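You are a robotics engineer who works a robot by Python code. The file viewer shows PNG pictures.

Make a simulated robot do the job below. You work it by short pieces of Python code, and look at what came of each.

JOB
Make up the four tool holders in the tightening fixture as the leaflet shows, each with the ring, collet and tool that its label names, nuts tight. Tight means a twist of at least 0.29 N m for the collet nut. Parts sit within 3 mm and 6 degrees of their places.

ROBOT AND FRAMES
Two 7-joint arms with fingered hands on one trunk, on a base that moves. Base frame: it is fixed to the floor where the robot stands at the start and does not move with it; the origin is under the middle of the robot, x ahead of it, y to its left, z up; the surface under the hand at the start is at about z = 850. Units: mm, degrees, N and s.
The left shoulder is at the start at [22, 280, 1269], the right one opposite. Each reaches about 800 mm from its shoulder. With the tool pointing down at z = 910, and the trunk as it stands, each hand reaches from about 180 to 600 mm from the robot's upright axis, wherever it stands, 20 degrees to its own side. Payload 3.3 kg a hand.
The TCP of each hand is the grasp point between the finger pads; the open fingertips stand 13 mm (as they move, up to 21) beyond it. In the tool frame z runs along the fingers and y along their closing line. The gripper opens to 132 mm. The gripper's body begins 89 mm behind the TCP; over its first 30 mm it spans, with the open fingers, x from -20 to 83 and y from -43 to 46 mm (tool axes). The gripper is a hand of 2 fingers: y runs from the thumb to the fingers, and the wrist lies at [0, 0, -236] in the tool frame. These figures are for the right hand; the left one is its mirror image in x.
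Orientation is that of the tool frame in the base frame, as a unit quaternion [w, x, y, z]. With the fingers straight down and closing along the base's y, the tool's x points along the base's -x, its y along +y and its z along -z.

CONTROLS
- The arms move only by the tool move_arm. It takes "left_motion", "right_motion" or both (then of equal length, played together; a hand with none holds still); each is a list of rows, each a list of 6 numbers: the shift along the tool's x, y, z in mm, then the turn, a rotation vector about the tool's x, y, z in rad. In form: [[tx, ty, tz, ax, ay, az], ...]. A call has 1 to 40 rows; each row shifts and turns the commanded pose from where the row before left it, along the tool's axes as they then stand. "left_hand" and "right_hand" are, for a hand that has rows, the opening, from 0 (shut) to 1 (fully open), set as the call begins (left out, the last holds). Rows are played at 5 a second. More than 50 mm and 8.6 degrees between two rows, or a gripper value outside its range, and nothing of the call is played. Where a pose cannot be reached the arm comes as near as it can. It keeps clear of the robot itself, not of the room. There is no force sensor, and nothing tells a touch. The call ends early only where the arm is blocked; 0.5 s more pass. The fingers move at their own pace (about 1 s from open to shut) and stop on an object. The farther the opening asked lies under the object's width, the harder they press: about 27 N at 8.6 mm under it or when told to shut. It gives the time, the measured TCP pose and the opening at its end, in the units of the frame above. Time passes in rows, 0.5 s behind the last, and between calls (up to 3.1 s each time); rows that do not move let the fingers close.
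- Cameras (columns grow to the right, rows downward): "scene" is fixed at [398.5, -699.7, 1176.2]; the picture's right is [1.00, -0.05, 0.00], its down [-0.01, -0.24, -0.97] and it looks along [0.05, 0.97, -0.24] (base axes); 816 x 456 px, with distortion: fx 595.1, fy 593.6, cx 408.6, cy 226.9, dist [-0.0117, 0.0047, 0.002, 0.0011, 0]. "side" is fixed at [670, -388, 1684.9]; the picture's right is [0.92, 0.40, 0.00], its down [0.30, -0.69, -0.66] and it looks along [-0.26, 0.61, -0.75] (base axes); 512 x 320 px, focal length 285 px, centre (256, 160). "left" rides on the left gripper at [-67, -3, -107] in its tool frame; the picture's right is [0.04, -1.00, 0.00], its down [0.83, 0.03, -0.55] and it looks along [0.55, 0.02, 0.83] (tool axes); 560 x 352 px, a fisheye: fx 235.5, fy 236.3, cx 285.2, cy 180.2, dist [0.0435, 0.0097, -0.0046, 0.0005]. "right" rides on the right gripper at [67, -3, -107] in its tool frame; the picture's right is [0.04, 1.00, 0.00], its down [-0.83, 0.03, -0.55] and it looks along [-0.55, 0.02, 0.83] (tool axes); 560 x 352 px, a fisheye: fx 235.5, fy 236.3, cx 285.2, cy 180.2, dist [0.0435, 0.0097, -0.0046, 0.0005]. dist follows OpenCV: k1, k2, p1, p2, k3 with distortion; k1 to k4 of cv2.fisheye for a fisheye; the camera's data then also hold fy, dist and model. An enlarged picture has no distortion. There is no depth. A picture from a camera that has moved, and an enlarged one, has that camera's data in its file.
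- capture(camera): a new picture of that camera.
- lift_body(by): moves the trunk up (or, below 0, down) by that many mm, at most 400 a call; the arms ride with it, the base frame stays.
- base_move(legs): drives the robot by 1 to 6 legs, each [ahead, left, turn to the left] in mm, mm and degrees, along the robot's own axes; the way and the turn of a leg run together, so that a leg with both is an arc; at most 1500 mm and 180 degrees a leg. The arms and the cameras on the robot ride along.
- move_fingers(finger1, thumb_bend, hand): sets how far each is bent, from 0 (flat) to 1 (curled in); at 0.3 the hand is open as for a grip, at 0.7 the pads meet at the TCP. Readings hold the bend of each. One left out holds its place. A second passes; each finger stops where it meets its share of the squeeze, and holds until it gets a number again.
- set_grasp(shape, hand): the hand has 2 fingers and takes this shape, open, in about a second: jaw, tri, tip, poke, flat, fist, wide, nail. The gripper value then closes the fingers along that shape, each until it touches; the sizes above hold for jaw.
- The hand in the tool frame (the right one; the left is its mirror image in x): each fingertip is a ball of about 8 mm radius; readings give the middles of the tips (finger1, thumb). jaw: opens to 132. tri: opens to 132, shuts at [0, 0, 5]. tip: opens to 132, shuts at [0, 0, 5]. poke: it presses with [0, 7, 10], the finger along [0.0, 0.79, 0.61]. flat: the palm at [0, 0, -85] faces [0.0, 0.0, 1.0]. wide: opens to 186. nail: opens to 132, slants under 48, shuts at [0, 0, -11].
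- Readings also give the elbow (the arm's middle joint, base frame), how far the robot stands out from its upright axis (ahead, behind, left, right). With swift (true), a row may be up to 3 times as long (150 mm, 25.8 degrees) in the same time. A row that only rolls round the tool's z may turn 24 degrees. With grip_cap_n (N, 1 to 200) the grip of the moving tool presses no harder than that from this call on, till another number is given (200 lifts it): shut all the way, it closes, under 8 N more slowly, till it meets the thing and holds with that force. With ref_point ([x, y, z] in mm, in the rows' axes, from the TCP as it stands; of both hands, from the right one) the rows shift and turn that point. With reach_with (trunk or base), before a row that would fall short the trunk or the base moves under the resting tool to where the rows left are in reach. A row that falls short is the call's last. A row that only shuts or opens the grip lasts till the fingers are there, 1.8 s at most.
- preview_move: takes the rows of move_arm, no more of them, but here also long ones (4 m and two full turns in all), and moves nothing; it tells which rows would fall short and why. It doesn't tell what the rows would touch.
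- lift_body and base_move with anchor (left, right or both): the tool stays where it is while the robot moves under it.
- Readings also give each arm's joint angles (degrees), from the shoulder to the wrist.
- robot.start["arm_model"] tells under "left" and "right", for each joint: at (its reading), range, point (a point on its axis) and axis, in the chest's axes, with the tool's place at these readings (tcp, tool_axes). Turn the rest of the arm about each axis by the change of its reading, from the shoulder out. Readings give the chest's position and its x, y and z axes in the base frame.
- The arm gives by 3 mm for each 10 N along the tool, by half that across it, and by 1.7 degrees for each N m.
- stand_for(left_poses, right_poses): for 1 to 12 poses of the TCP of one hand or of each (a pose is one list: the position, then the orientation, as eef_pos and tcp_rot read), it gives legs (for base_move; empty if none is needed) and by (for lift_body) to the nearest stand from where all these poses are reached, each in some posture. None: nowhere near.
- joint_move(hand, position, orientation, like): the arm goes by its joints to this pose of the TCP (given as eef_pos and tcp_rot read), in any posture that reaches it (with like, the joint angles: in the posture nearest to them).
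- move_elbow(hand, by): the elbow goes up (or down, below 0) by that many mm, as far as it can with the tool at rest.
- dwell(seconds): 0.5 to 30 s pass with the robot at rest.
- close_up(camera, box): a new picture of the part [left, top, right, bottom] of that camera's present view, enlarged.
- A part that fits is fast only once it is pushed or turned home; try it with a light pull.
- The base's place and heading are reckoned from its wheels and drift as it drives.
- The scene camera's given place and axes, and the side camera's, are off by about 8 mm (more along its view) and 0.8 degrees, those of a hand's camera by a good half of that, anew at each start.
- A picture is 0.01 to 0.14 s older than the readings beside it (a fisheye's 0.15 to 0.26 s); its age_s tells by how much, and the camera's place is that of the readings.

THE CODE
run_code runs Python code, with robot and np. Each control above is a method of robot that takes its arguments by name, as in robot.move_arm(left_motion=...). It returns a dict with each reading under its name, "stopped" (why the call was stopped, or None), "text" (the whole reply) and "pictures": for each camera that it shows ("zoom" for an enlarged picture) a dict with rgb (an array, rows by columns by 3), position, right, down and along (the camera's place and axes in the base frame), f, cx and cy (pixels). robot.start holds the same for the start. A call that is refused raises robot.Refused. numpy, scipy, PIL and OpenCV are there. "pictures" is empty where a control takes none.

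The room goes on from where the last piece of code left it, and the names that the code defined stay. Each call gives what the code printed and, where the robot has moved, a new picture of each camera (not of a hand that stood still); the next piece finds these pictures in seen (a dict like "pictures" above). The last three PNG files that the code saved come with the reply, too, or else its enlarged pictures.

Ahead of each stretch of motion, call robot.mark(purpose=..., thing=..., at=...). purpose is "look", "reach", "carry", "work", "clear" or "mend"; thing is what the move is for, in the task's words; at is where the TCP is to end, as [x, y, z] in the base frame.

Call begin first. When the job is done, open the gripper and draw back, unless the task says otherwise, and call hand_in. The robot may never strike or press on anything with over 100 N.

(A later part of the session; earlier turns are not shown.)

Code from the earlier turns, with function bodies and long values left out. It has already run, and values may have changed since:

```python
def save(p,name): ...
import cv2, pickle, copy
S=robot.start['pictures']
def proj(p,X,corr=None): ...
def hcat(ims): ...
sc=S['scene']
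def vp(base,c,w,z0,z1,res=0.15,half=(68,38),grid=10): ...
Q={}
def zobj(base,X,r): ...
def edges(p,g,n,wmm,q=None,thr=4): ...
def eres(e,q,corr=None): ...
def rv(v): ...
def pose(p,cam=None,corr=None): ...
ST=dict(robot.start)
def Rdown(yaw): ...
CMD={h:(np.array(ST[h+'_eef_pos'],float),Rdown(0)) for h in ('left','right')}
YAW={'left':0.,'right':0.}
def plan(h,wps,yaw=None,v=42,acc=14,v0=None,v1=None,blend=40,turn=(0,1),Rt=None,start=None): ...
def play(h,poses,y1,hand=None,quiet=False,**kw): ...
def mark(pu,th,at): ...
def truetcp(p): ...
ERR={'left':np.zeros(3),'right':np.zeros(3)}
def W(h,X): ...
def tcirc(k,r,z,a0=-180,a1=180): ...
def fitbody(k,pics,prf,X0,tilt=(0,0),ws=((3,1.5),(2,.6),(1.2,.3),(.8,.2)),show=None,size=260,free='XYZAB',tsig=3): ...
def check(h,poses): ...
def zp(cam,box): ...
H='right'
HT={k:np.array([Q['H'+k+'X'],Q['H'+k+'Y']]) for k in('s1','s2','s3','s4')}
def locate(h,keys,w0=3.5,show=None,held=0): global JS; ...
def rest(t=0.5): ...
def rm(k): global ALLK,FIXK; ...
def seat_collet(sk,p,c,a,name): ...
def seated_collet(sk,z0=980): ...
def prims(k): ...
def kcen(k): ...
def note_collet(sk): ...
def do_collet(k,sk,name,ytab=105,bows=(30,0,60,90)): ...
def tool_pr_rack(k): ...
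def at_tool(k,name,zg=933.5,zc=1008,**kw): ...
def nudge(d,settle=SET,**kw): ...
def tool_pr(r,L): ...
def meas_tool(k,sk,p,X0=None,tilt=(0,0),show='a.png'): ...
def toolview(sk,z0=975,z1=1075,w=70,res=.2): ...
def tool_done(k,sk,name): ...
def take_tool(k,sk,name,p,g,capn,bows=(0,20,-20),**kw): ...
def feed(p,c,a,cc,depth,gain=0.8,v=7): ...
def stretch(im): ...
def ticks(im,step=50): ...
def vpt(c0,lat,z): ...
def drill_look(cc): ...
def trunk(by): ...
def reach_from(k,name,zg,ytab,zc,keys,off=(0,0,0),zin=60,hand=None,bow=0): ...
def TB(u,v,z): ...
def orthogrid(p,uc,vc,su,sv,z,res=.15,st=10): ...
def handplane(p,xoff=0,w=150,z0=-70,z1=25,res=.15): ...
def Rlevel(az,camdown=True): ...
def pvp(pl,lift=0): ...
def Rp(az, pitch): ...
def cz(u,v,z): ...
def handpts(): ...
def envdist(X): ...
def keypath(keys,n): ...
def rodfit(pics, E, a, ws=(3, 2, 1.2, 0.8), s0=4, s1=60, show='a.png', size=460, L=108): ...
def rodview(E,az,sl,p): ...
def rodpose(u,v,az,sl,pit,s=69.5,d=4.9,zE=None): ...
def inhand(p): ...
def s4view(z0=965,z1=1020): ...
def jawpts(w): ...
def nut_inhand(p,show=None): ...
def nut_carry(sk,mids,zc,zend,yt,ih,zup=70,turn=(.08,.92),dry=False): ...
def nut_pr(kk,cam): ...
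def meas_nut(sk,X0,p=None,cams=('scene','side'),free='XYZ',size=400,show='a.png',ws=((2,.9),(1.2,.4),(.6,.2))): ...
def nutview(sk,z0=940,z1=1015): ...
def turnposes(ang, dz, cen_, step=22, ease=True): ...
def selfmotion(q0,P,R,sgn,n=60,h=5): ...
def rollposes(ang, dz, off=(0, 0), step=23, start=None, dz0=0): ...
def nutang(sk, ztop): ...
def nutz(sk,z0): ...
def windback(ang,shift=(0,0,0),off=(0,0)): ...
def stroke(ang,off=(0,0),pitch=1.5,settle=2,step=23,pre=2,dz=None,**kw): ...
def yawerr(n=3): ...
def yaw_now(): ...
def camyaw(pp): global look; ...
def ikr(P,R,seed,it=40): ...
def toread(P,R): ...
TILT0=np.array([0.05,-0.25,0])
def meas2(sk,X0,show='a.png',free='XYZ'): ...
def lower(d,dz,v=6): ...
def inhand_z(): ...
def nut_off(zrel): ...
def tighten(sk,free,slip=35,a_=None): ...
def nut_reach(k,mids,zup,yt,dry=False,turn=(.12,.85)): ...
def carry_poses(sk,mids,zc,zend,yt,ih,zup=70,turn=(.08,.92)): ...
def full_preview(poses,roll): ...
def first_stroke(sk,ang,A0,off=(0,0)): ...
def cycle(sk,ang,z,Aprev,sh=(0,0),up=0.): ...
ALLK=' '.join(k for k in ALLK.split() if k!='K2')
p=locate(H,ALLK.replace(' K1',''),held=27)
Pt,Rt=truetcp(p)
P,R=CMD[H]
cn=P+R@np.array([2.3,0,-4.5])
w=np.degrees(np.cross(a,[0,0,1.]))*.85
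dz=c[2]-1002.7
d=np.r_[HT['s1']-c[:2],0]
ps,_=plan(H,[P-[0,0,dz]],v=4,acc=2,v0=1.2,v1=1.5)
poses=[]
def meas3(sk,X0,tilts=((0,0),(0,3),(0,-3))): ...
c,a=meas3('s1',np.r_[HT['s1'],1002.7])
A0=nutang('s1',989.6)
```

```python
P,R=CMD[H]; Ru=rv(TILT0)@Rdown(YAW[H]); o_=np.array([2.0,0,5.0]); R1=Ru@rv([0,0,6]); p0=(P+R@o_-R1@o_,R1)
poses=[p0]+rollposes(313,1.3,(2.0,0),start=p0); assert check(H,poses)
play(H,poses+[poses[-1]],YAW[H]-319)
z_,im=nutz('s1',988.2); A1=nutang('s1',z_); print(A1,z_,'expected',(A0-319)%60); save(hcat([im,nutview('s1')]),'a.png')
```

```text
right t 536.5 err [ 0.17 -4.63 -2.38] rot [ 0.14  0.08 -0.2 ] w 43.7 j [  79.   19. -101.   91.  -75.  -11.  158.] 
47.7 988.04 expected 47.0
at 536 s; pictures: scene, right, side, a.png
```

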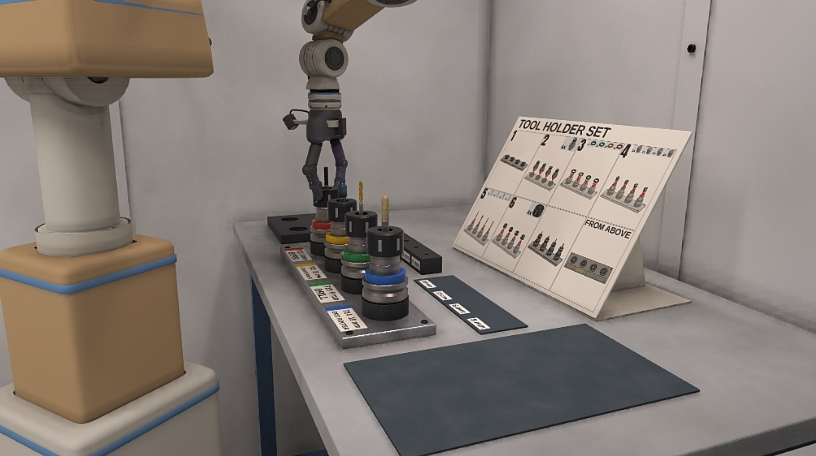

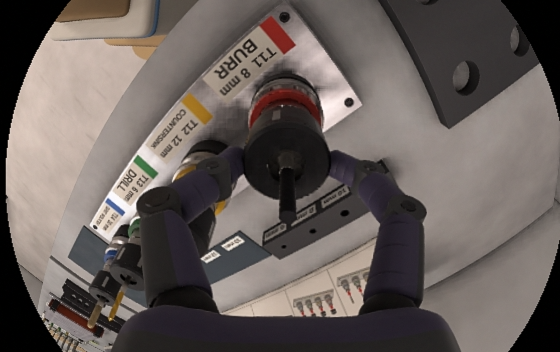

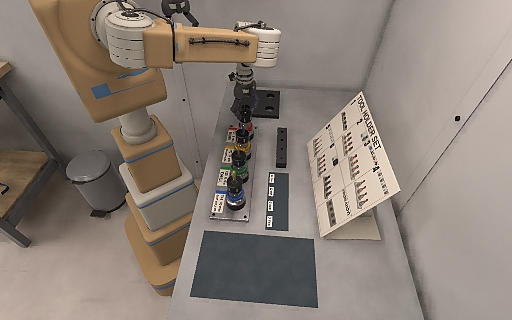

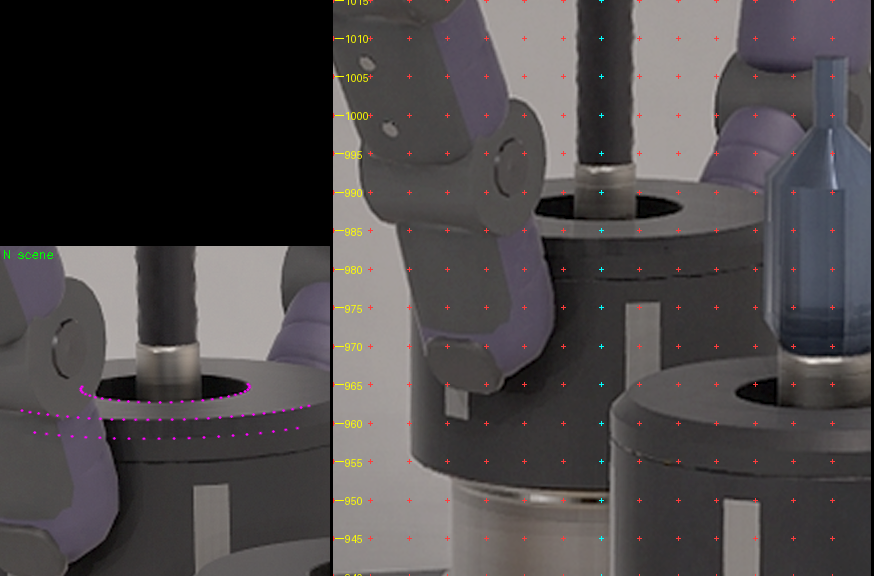

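```python
z_,A2,off,im1=cycle('s1',325,z_,A1,(2.0,0),0.5); assert abs(z_-986.7)<.45
z_,A3,off,im2=cycle('s1',325,z_,A2,off)
save(hcat([im1,im2,nutview('s1')]),'a.png')
```

```text
right t 541.0 err [ 0.35 -4.17 -2.57] rot [-0.01  0.09  0.3 ] w 61.8 j [  97.   10. -133.   96.  -48.    3. -155.] 
nut in hand [-0.   -0.01 -6.11] inl 32
right t 545.8 err [-0.07 -5.57 -3.62] rot [-0.19  0.17  0.16] w 43.9 j [  80.   19. -102.   91.  -74.  -10.  158.] 
s1 before 47.7 47.5 after 22.5 lag 0.0 z 986.68
right t 550.3 err [-0.06 -4.96 -3.22] rot [0.05 0.19 0.14] w 61.5 j [  96.   11. -131.   96.  -49.    2. -156.] 
nut in hand [-0.54  0.32 -6.  ] inl 29
right t 555.1 err [ 1.19 -5.55 -1.97] rot [-0.05  0.25  0.05] w 44.3 j [  79.   19. -101.   90.  -75.  -11.  157.] 
s1 before 22.5 21.7 after 8.7 lag 12.0 z 985.39
at 555 s; pictures: scene, right, side, a.png
```

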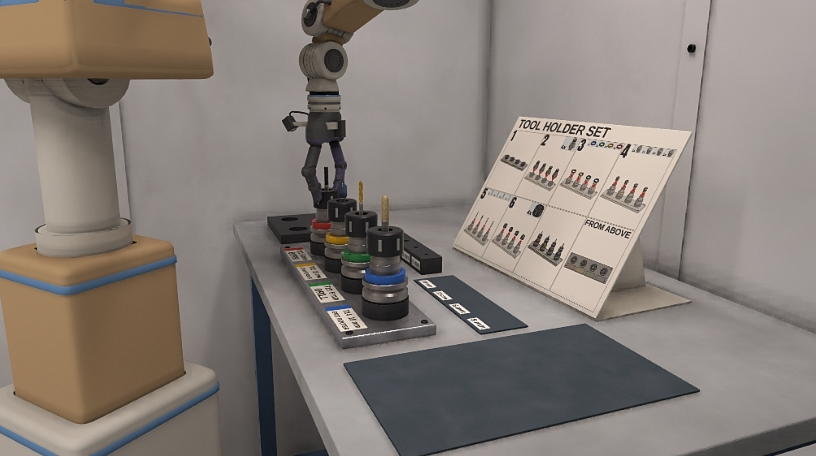

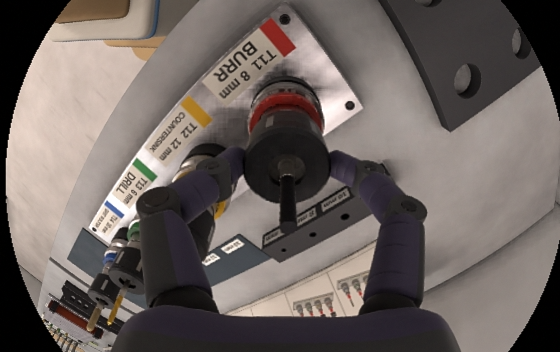

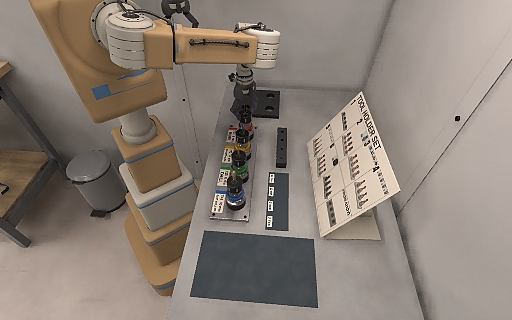

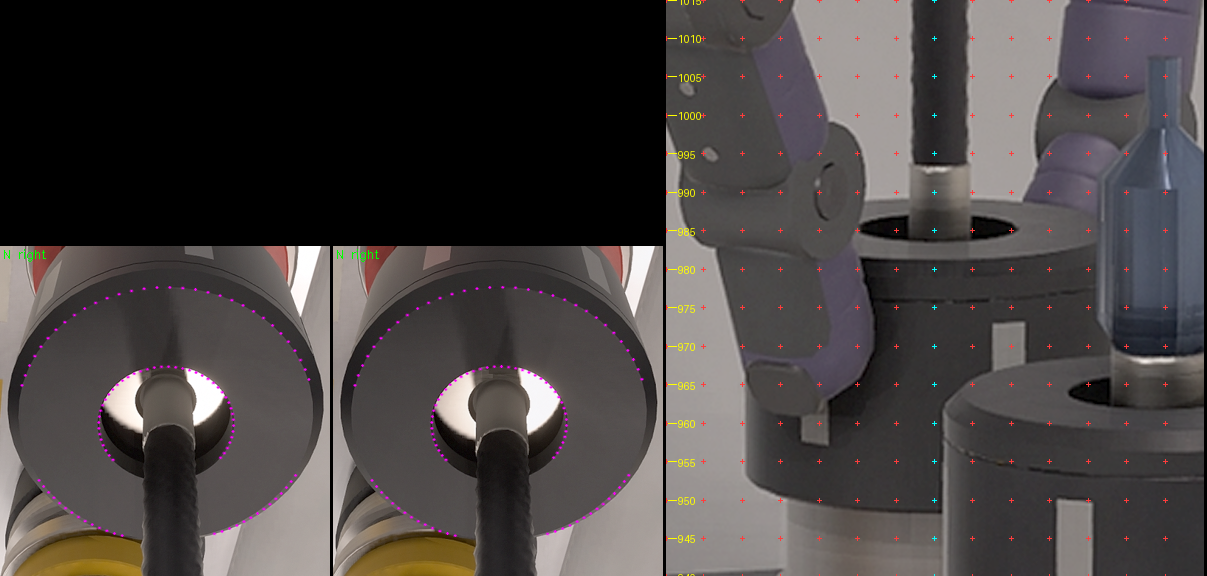

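```python
def nutang(sk,ztop):
    q=zobj(S['scene'],np.r_[HT[sk],ztop-16],34); o,_=pose(q); b0=np.degrees(np.arctan2(o[1]-HT[sk][1],o[0]-HT[sk][0]))
    bs=b0+np.arange(-50,50,.25); zz=np.arange(ztop-13,ztop-10,.4)
    X=np.stack([HT[sk][0]+25.1*np.cos(np.radians(bs))[None]+0*zz[:,None],HT[sk][1]+25.1*np.sin(np.radians(bs))[None]+0*zz[:,None],zz[:,None]+0*bs[None]],-1)
    uv=proj(q,X.reshape(-1,3)).reshape(*X.shape[:2],2).astype(np.float32); im=cv2.remap(q['rgb'],uv[...,0],uv[...,1],cv2.INTER_LINEAR).astype(float)
    g=np.median(im.min(2),0); k=np.r_[-np.ones(21),np.ones(42),-np.ones(21)]; s=np.convolve(g,k,'same'); s[:44]=0; s[-44:]=0
    return round(float(bs[np.argmax(s)]%60),1)
print(nutang('s1',985.4))
P,R=CMD[H]; windback(197,R@np.array([-.3,.2,0])+[0,0,0.5]); oh,im=nut_off(-5.8); a_=nutang('s1',985.4); print(a_,nutz('s1',985.5)[0])
if np.linalg.norm(oh[:2])>1.5:
    P,R=CMD[H]; play(H,[(P+R@np.r_[oh[:2]*.7,0],R)],YAW[H],quiet=True)
A4=tighten('s1',162,35,a_); print(A0,A4)
```

```text
58.0
right t 558.4 err [ 1.13 -5.69 -2.77] rot [-0.29  0.16  0.37] w 61.1 j [  94.   12. -127.   94.  -54.    1.  -30.] 
nut in hand [ 0.23 -0.7  -4.79] inl 23
57.5 985.33
right t 562.9 err [-3.87 -4.35 -4.49] rot [ 0.12  0.44 -0.06] w 41.1 j [  79.   18. -102.   90.  -74.  -11.  158.] 
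nut in hand [-3.33 -0.12 -8.27] inl 7
loaded (np.float64(-27.82), np.float64(-27.88), np.float64(157.6)) open (np.float64(-27.85), np.float64(-27.88), np.float64(157.6)) z 984.86 angle 3.7 turned (mod 60) 53.8 hand 17
6.0 3.7
at 564 s; pictures: scene, right, side, a.png
```

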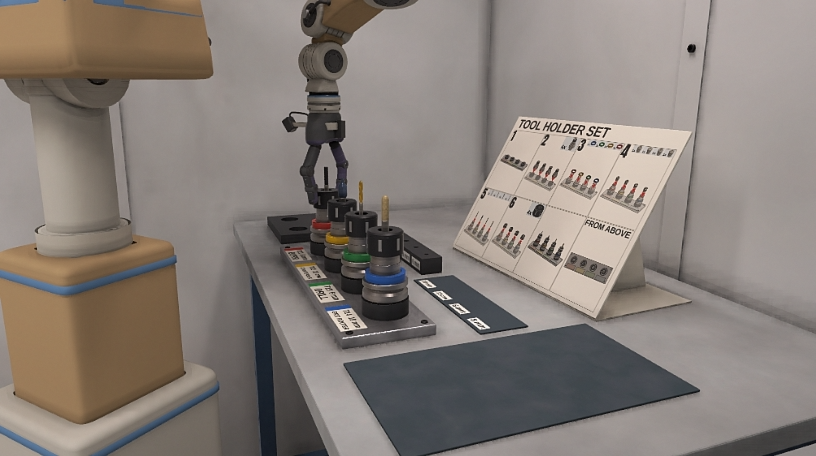

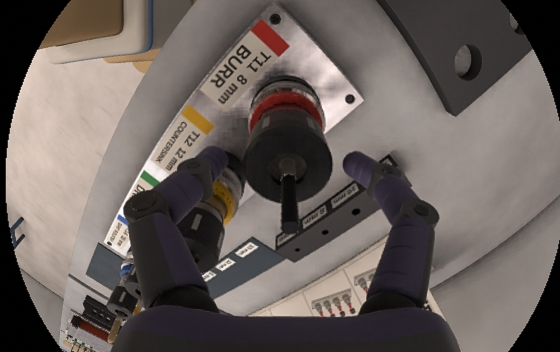

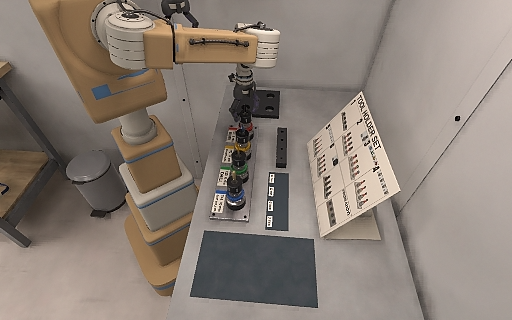

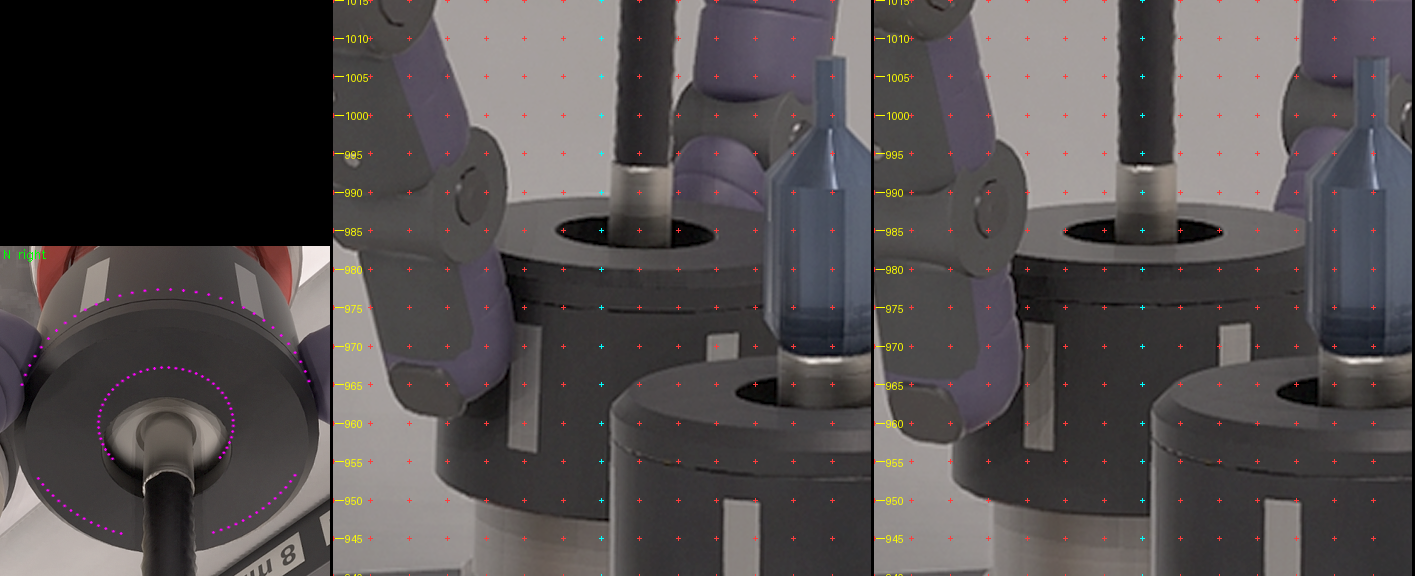

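```python
oh,im=nut_off(-5.5); print(ST['right_fingertips']); c,a=meas3('s1',np.r_[HT['s1'],985.0],tilts=((0,0),)); save(im,'b.png')
```

```text
nut in hand [ 0.48  0.71 -5.64] inl 35
[[0.2, 41.9, 5.1], [-0.1, -42.0, 3.3]]
inliers 52 of 81 top - holder [0.16 0.41] 984.87 tilt deg [0.15 0.01] bottom - holder [0.08 0.41]
at 564 s; pictures: a.png, b.png
```

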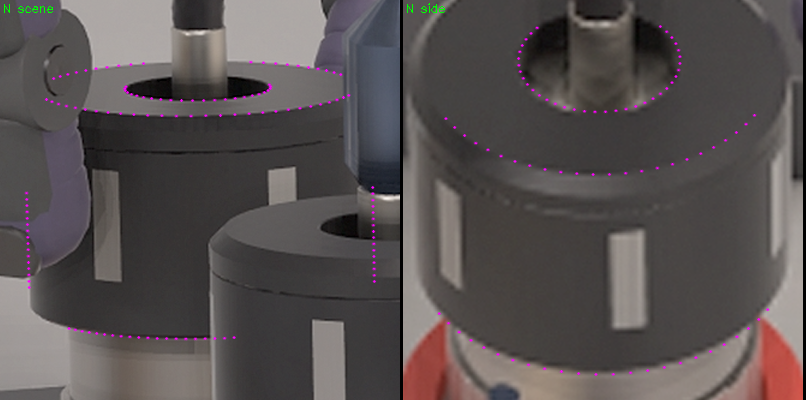

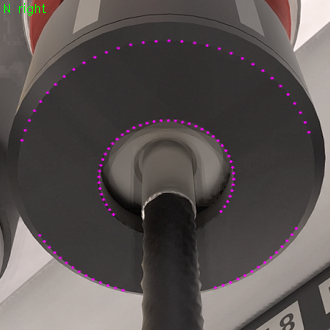

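```python
a_=nutang('s1',985.0); mark('work','collet nut',np.r_[HT['s1'],979])
P,R=CMD[H]; ps=[(P,R)]*3+[(P,R@rv([0,0,x])) for x in (4,10)]; assert check(H,ps)
play(H,ps,YAW[H]-10,hand=0.0); y1=yaw_now(); oh,im=nut_off(-5.6); v1=nutview('s1')
mark('clear','collet nut',CMD[H][0]); P,R=CMD[H]; play(H,[(P,R)],YAW[H],hand=66/132,quiet=True); y2=yaw_now()
print(y1,y2,a_,nutang('s1',985.0),nutz('s1',985)[0]); save(hcat([im,v1,nutview('s1')]),'a.png')
```

```text
right t 566.4 err [-1.66 -4.07 -3.49] rot [-0.09  0.14  0.84] w 44.3 j [  78.   19. -100.   90.  -76.  -12.  166.] 
nut in hand [-0.47  1.02 -5.98] inl 32
(np.float64(-37.03), np.float64(-36.98), np.float64(166.1)) (np.float64(-37.54), np.float64(-37.56), np.float64(166.5)) 3.7 3.0 984.85
at 567 s; pictures: scene, right, side, a.png
```

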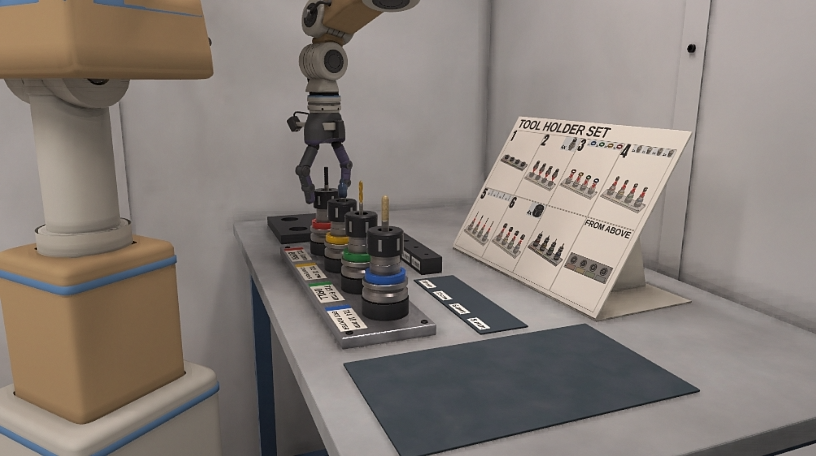

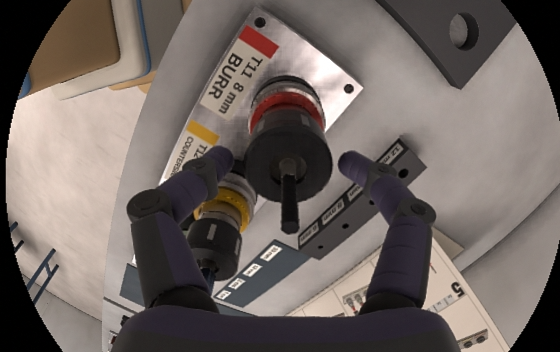

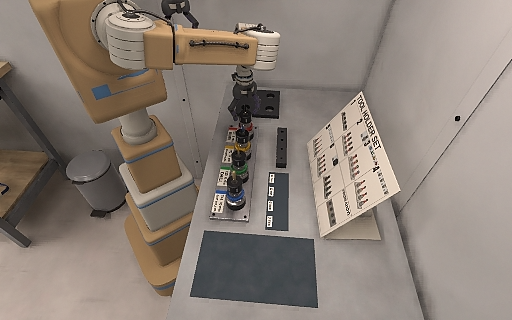

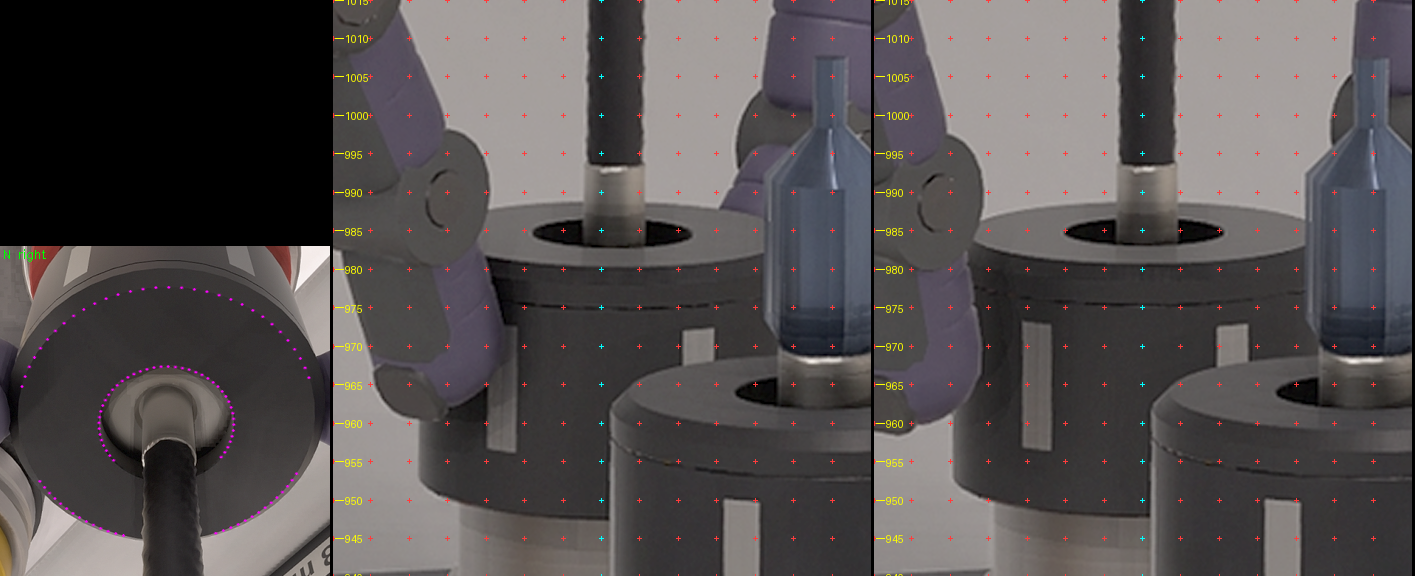

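```python
P,R=CMD[H]; e=W(H,TB(-70,185,1125))
poses,y1=plan(H,[P+[0,0,85],e],v=30,acc=8,v0=5,v1=4,blend=25); ok=check(H,poses); print(ok,min(envdist(a+ERR[H]+jawpts(66+20*i if i<3 else 132)@b.T) for i,(a,b) in enumerate(poses)))
assert ok
mark('clear','tool holders',TB(-70,185,1125)); play(H,poses+[poses[-1]]*2,y1,hand=1.0)
save(hcat([vp(sc,HT[sk],76,860,1045,.25,(120,68),10) for sk in ('s1','s2','s3','s4')]),'a.png')
save(hcat([stretch(zp('side',[170,80,330,240])['rgb']),stretch(zp('scene',[250,140,470,350])['rgb'])]),'b.png')
```

```text
right hand would fall short: row 5, 6, 7, 8, 9 (row 5: joint 5, 7 at its end (1 is at the shoulder); short by 29.0 mm and 0.0 degrees; another posture of the arm reaches the last pose; with reach_with the robot looks for a place from which the rows are in reach)
False (9.0, 'N1')
Traceback (most recent call last):
  File "code211", line 3, in <module>
    assert ok
           ^^
AssertionError
at 567 s; pictures: scene, side
```

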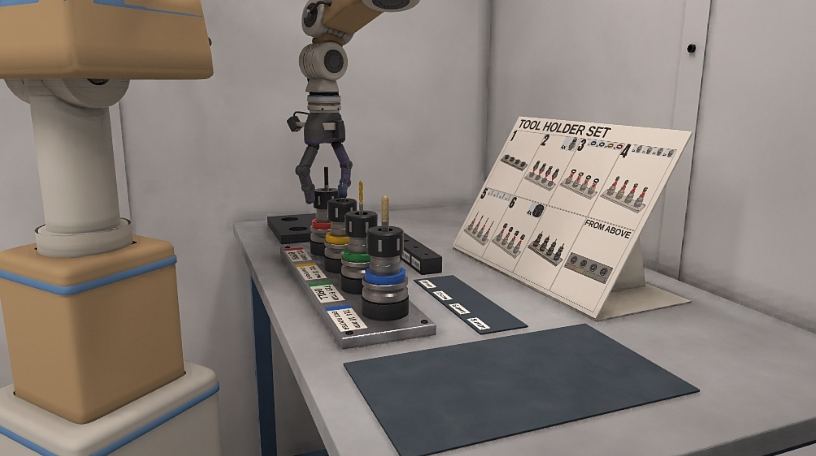

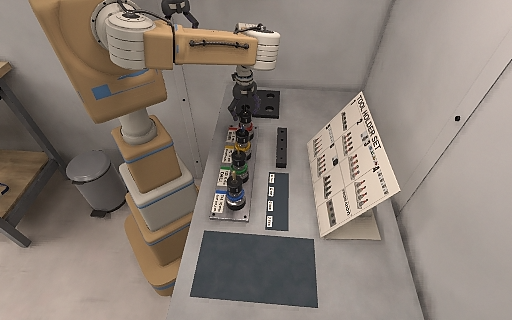

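```python
P,R=CMD[H]; done=False
for tgt,dy in (((0,175,1140),45),((20,175,1135),45),((40,165,1130),45),((40,165,1110),45)):
    poses,y1=plan(H,[P+[0,0,85],W(H,TB(*tgt))],yaw=YAW[H]+dy,v=30,acc=8,v0=5,v1=4,blend=25,turn=(.1,1))
    cl=min(envdist(a+ERR[H]+jawpts(66+20*i if i<3 else 132)@b.T) for i,(a,b) in enumerate(poses)); print(tgt,cl)
    if cl[0]>5 and check(H,poses): done=True; break
assert done
mark('clear','tool holders',TB(*tgt)); play(H,poses+[poses[-1]]*2,y1,hand=1.0)
save(hcat([vp(sc,HT[sk],76,860,1045,.25,(120,68),10) for sk in ('s1','s2','s3','s4')]),'a.png')
save(hcat([stretch(zp('side',[170,80,330,240])['rgb']),stretch(zp('scene',[250,140,470,350])['rgb'])]),'b.png')
```

```text
(0, 175, 1140) (9.0, 'N1')
right t 570.0 err [ 0.51 -4.31 -2.9 ] rot [0.07 0.14 0.15] w 130.2 j [ 112.   17. -113.  104.  -70.   16.  137.]
at 570 s; pictures: scene, right, side, a.png, b.png
```

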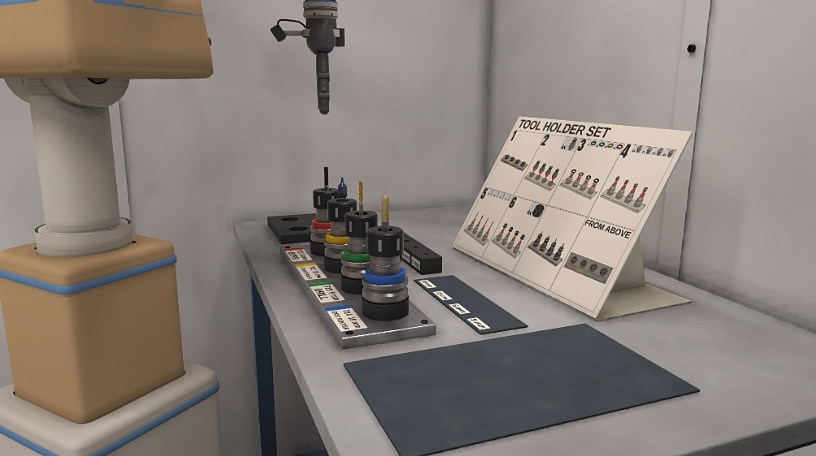

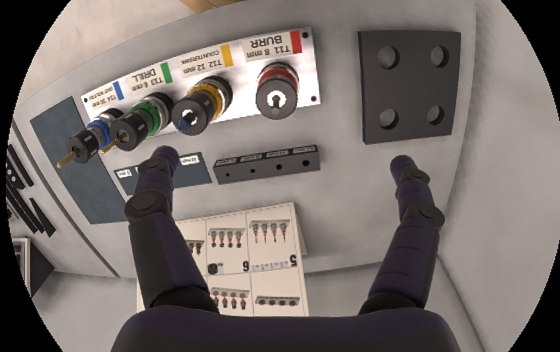

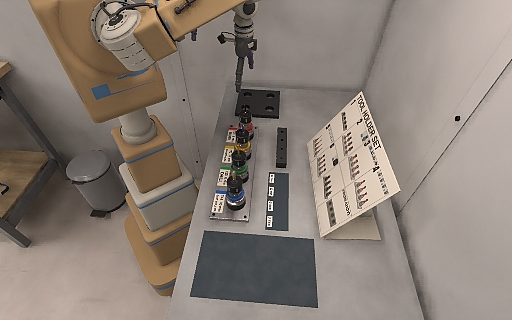

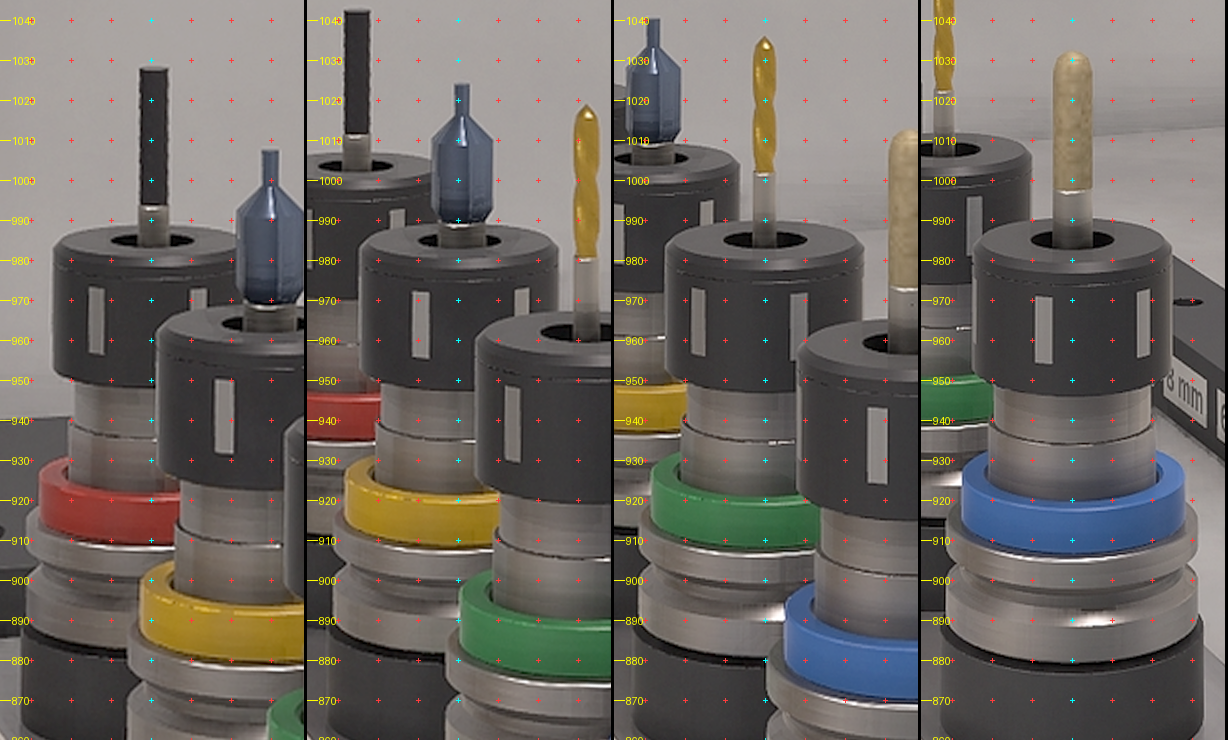

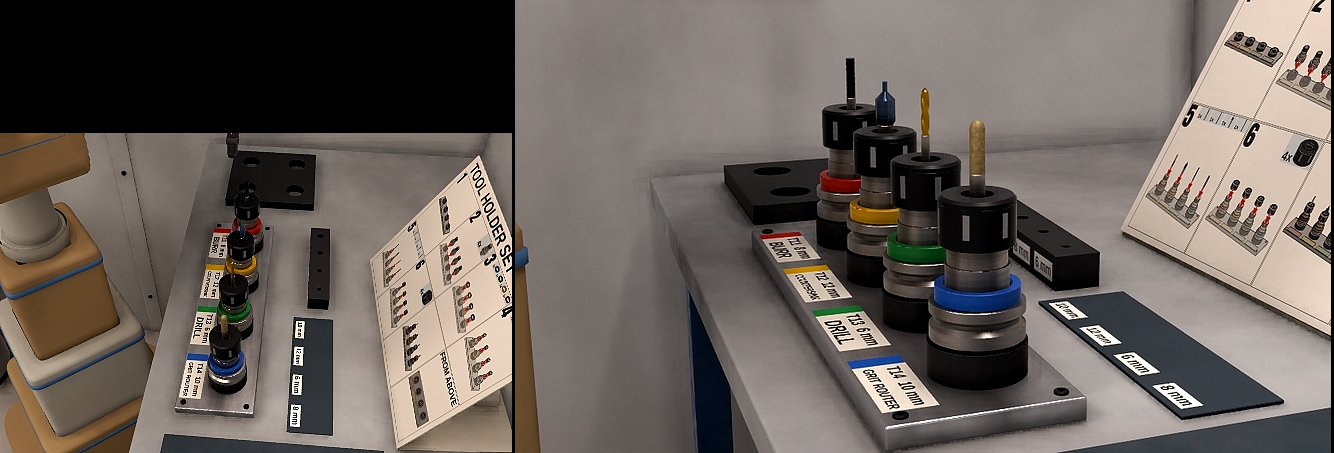

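```python
for sk,was in (('s1',3.0),('s2',12.5),('s3',51.1),('s4',13.8)):
    c,a=meas3(sk,np.r_[HT[sk],985.0],tilts=((0,0),)); print(sk,'angle',nutang(sk,985.0),'was',was)
print(ST['left_width'],ST['right_width'],ST['left_eef_pos'],ST['right_eef_pos'])
save(stretch(zp(H,[40,10,340,180])['rgb']),'a.png')
```

```text
inliers 64 of 88 top - holder [0.16 0.5 ] 984.82 tilt deg [0.14 0.02] bottom - holder [0.08 0.49]
s1 angle 3.0 was 3.0
inliers 74 of 95 top - holder [ 0.33 -0.05] 984.93 tilt deg [ 0.09 -0.03] bottom - holder [ 0.28 -0.03]
s2 angle 12.5 was 12.5
inliers 74 of 94 top - holder [-0.16  0.3 ] 985.03 tilt deg [0.15 0.  ] bottom - holder [-0.25  0.3 ]
s3 angle 51.1 was 51.1
inliers 84 of 96 top - holder [-0.05  0.16] 985.1 tilt deg [0.09 0.03] bottom - holder [-0.1   0.15]
s4 angle 13.5 was 13.8
71.0 130.2 [29.8, 439.3, 1203.9] [293.1, 413.1, 1138.9]
at 570 s; pictures: a.png
```

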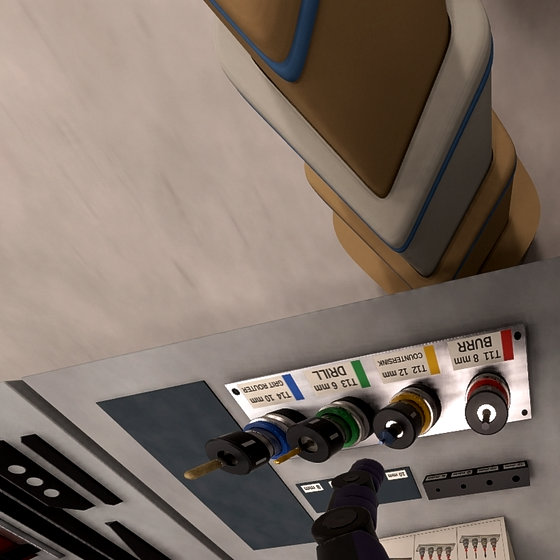

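Request:
hand_in()

```text
Handed in.
```

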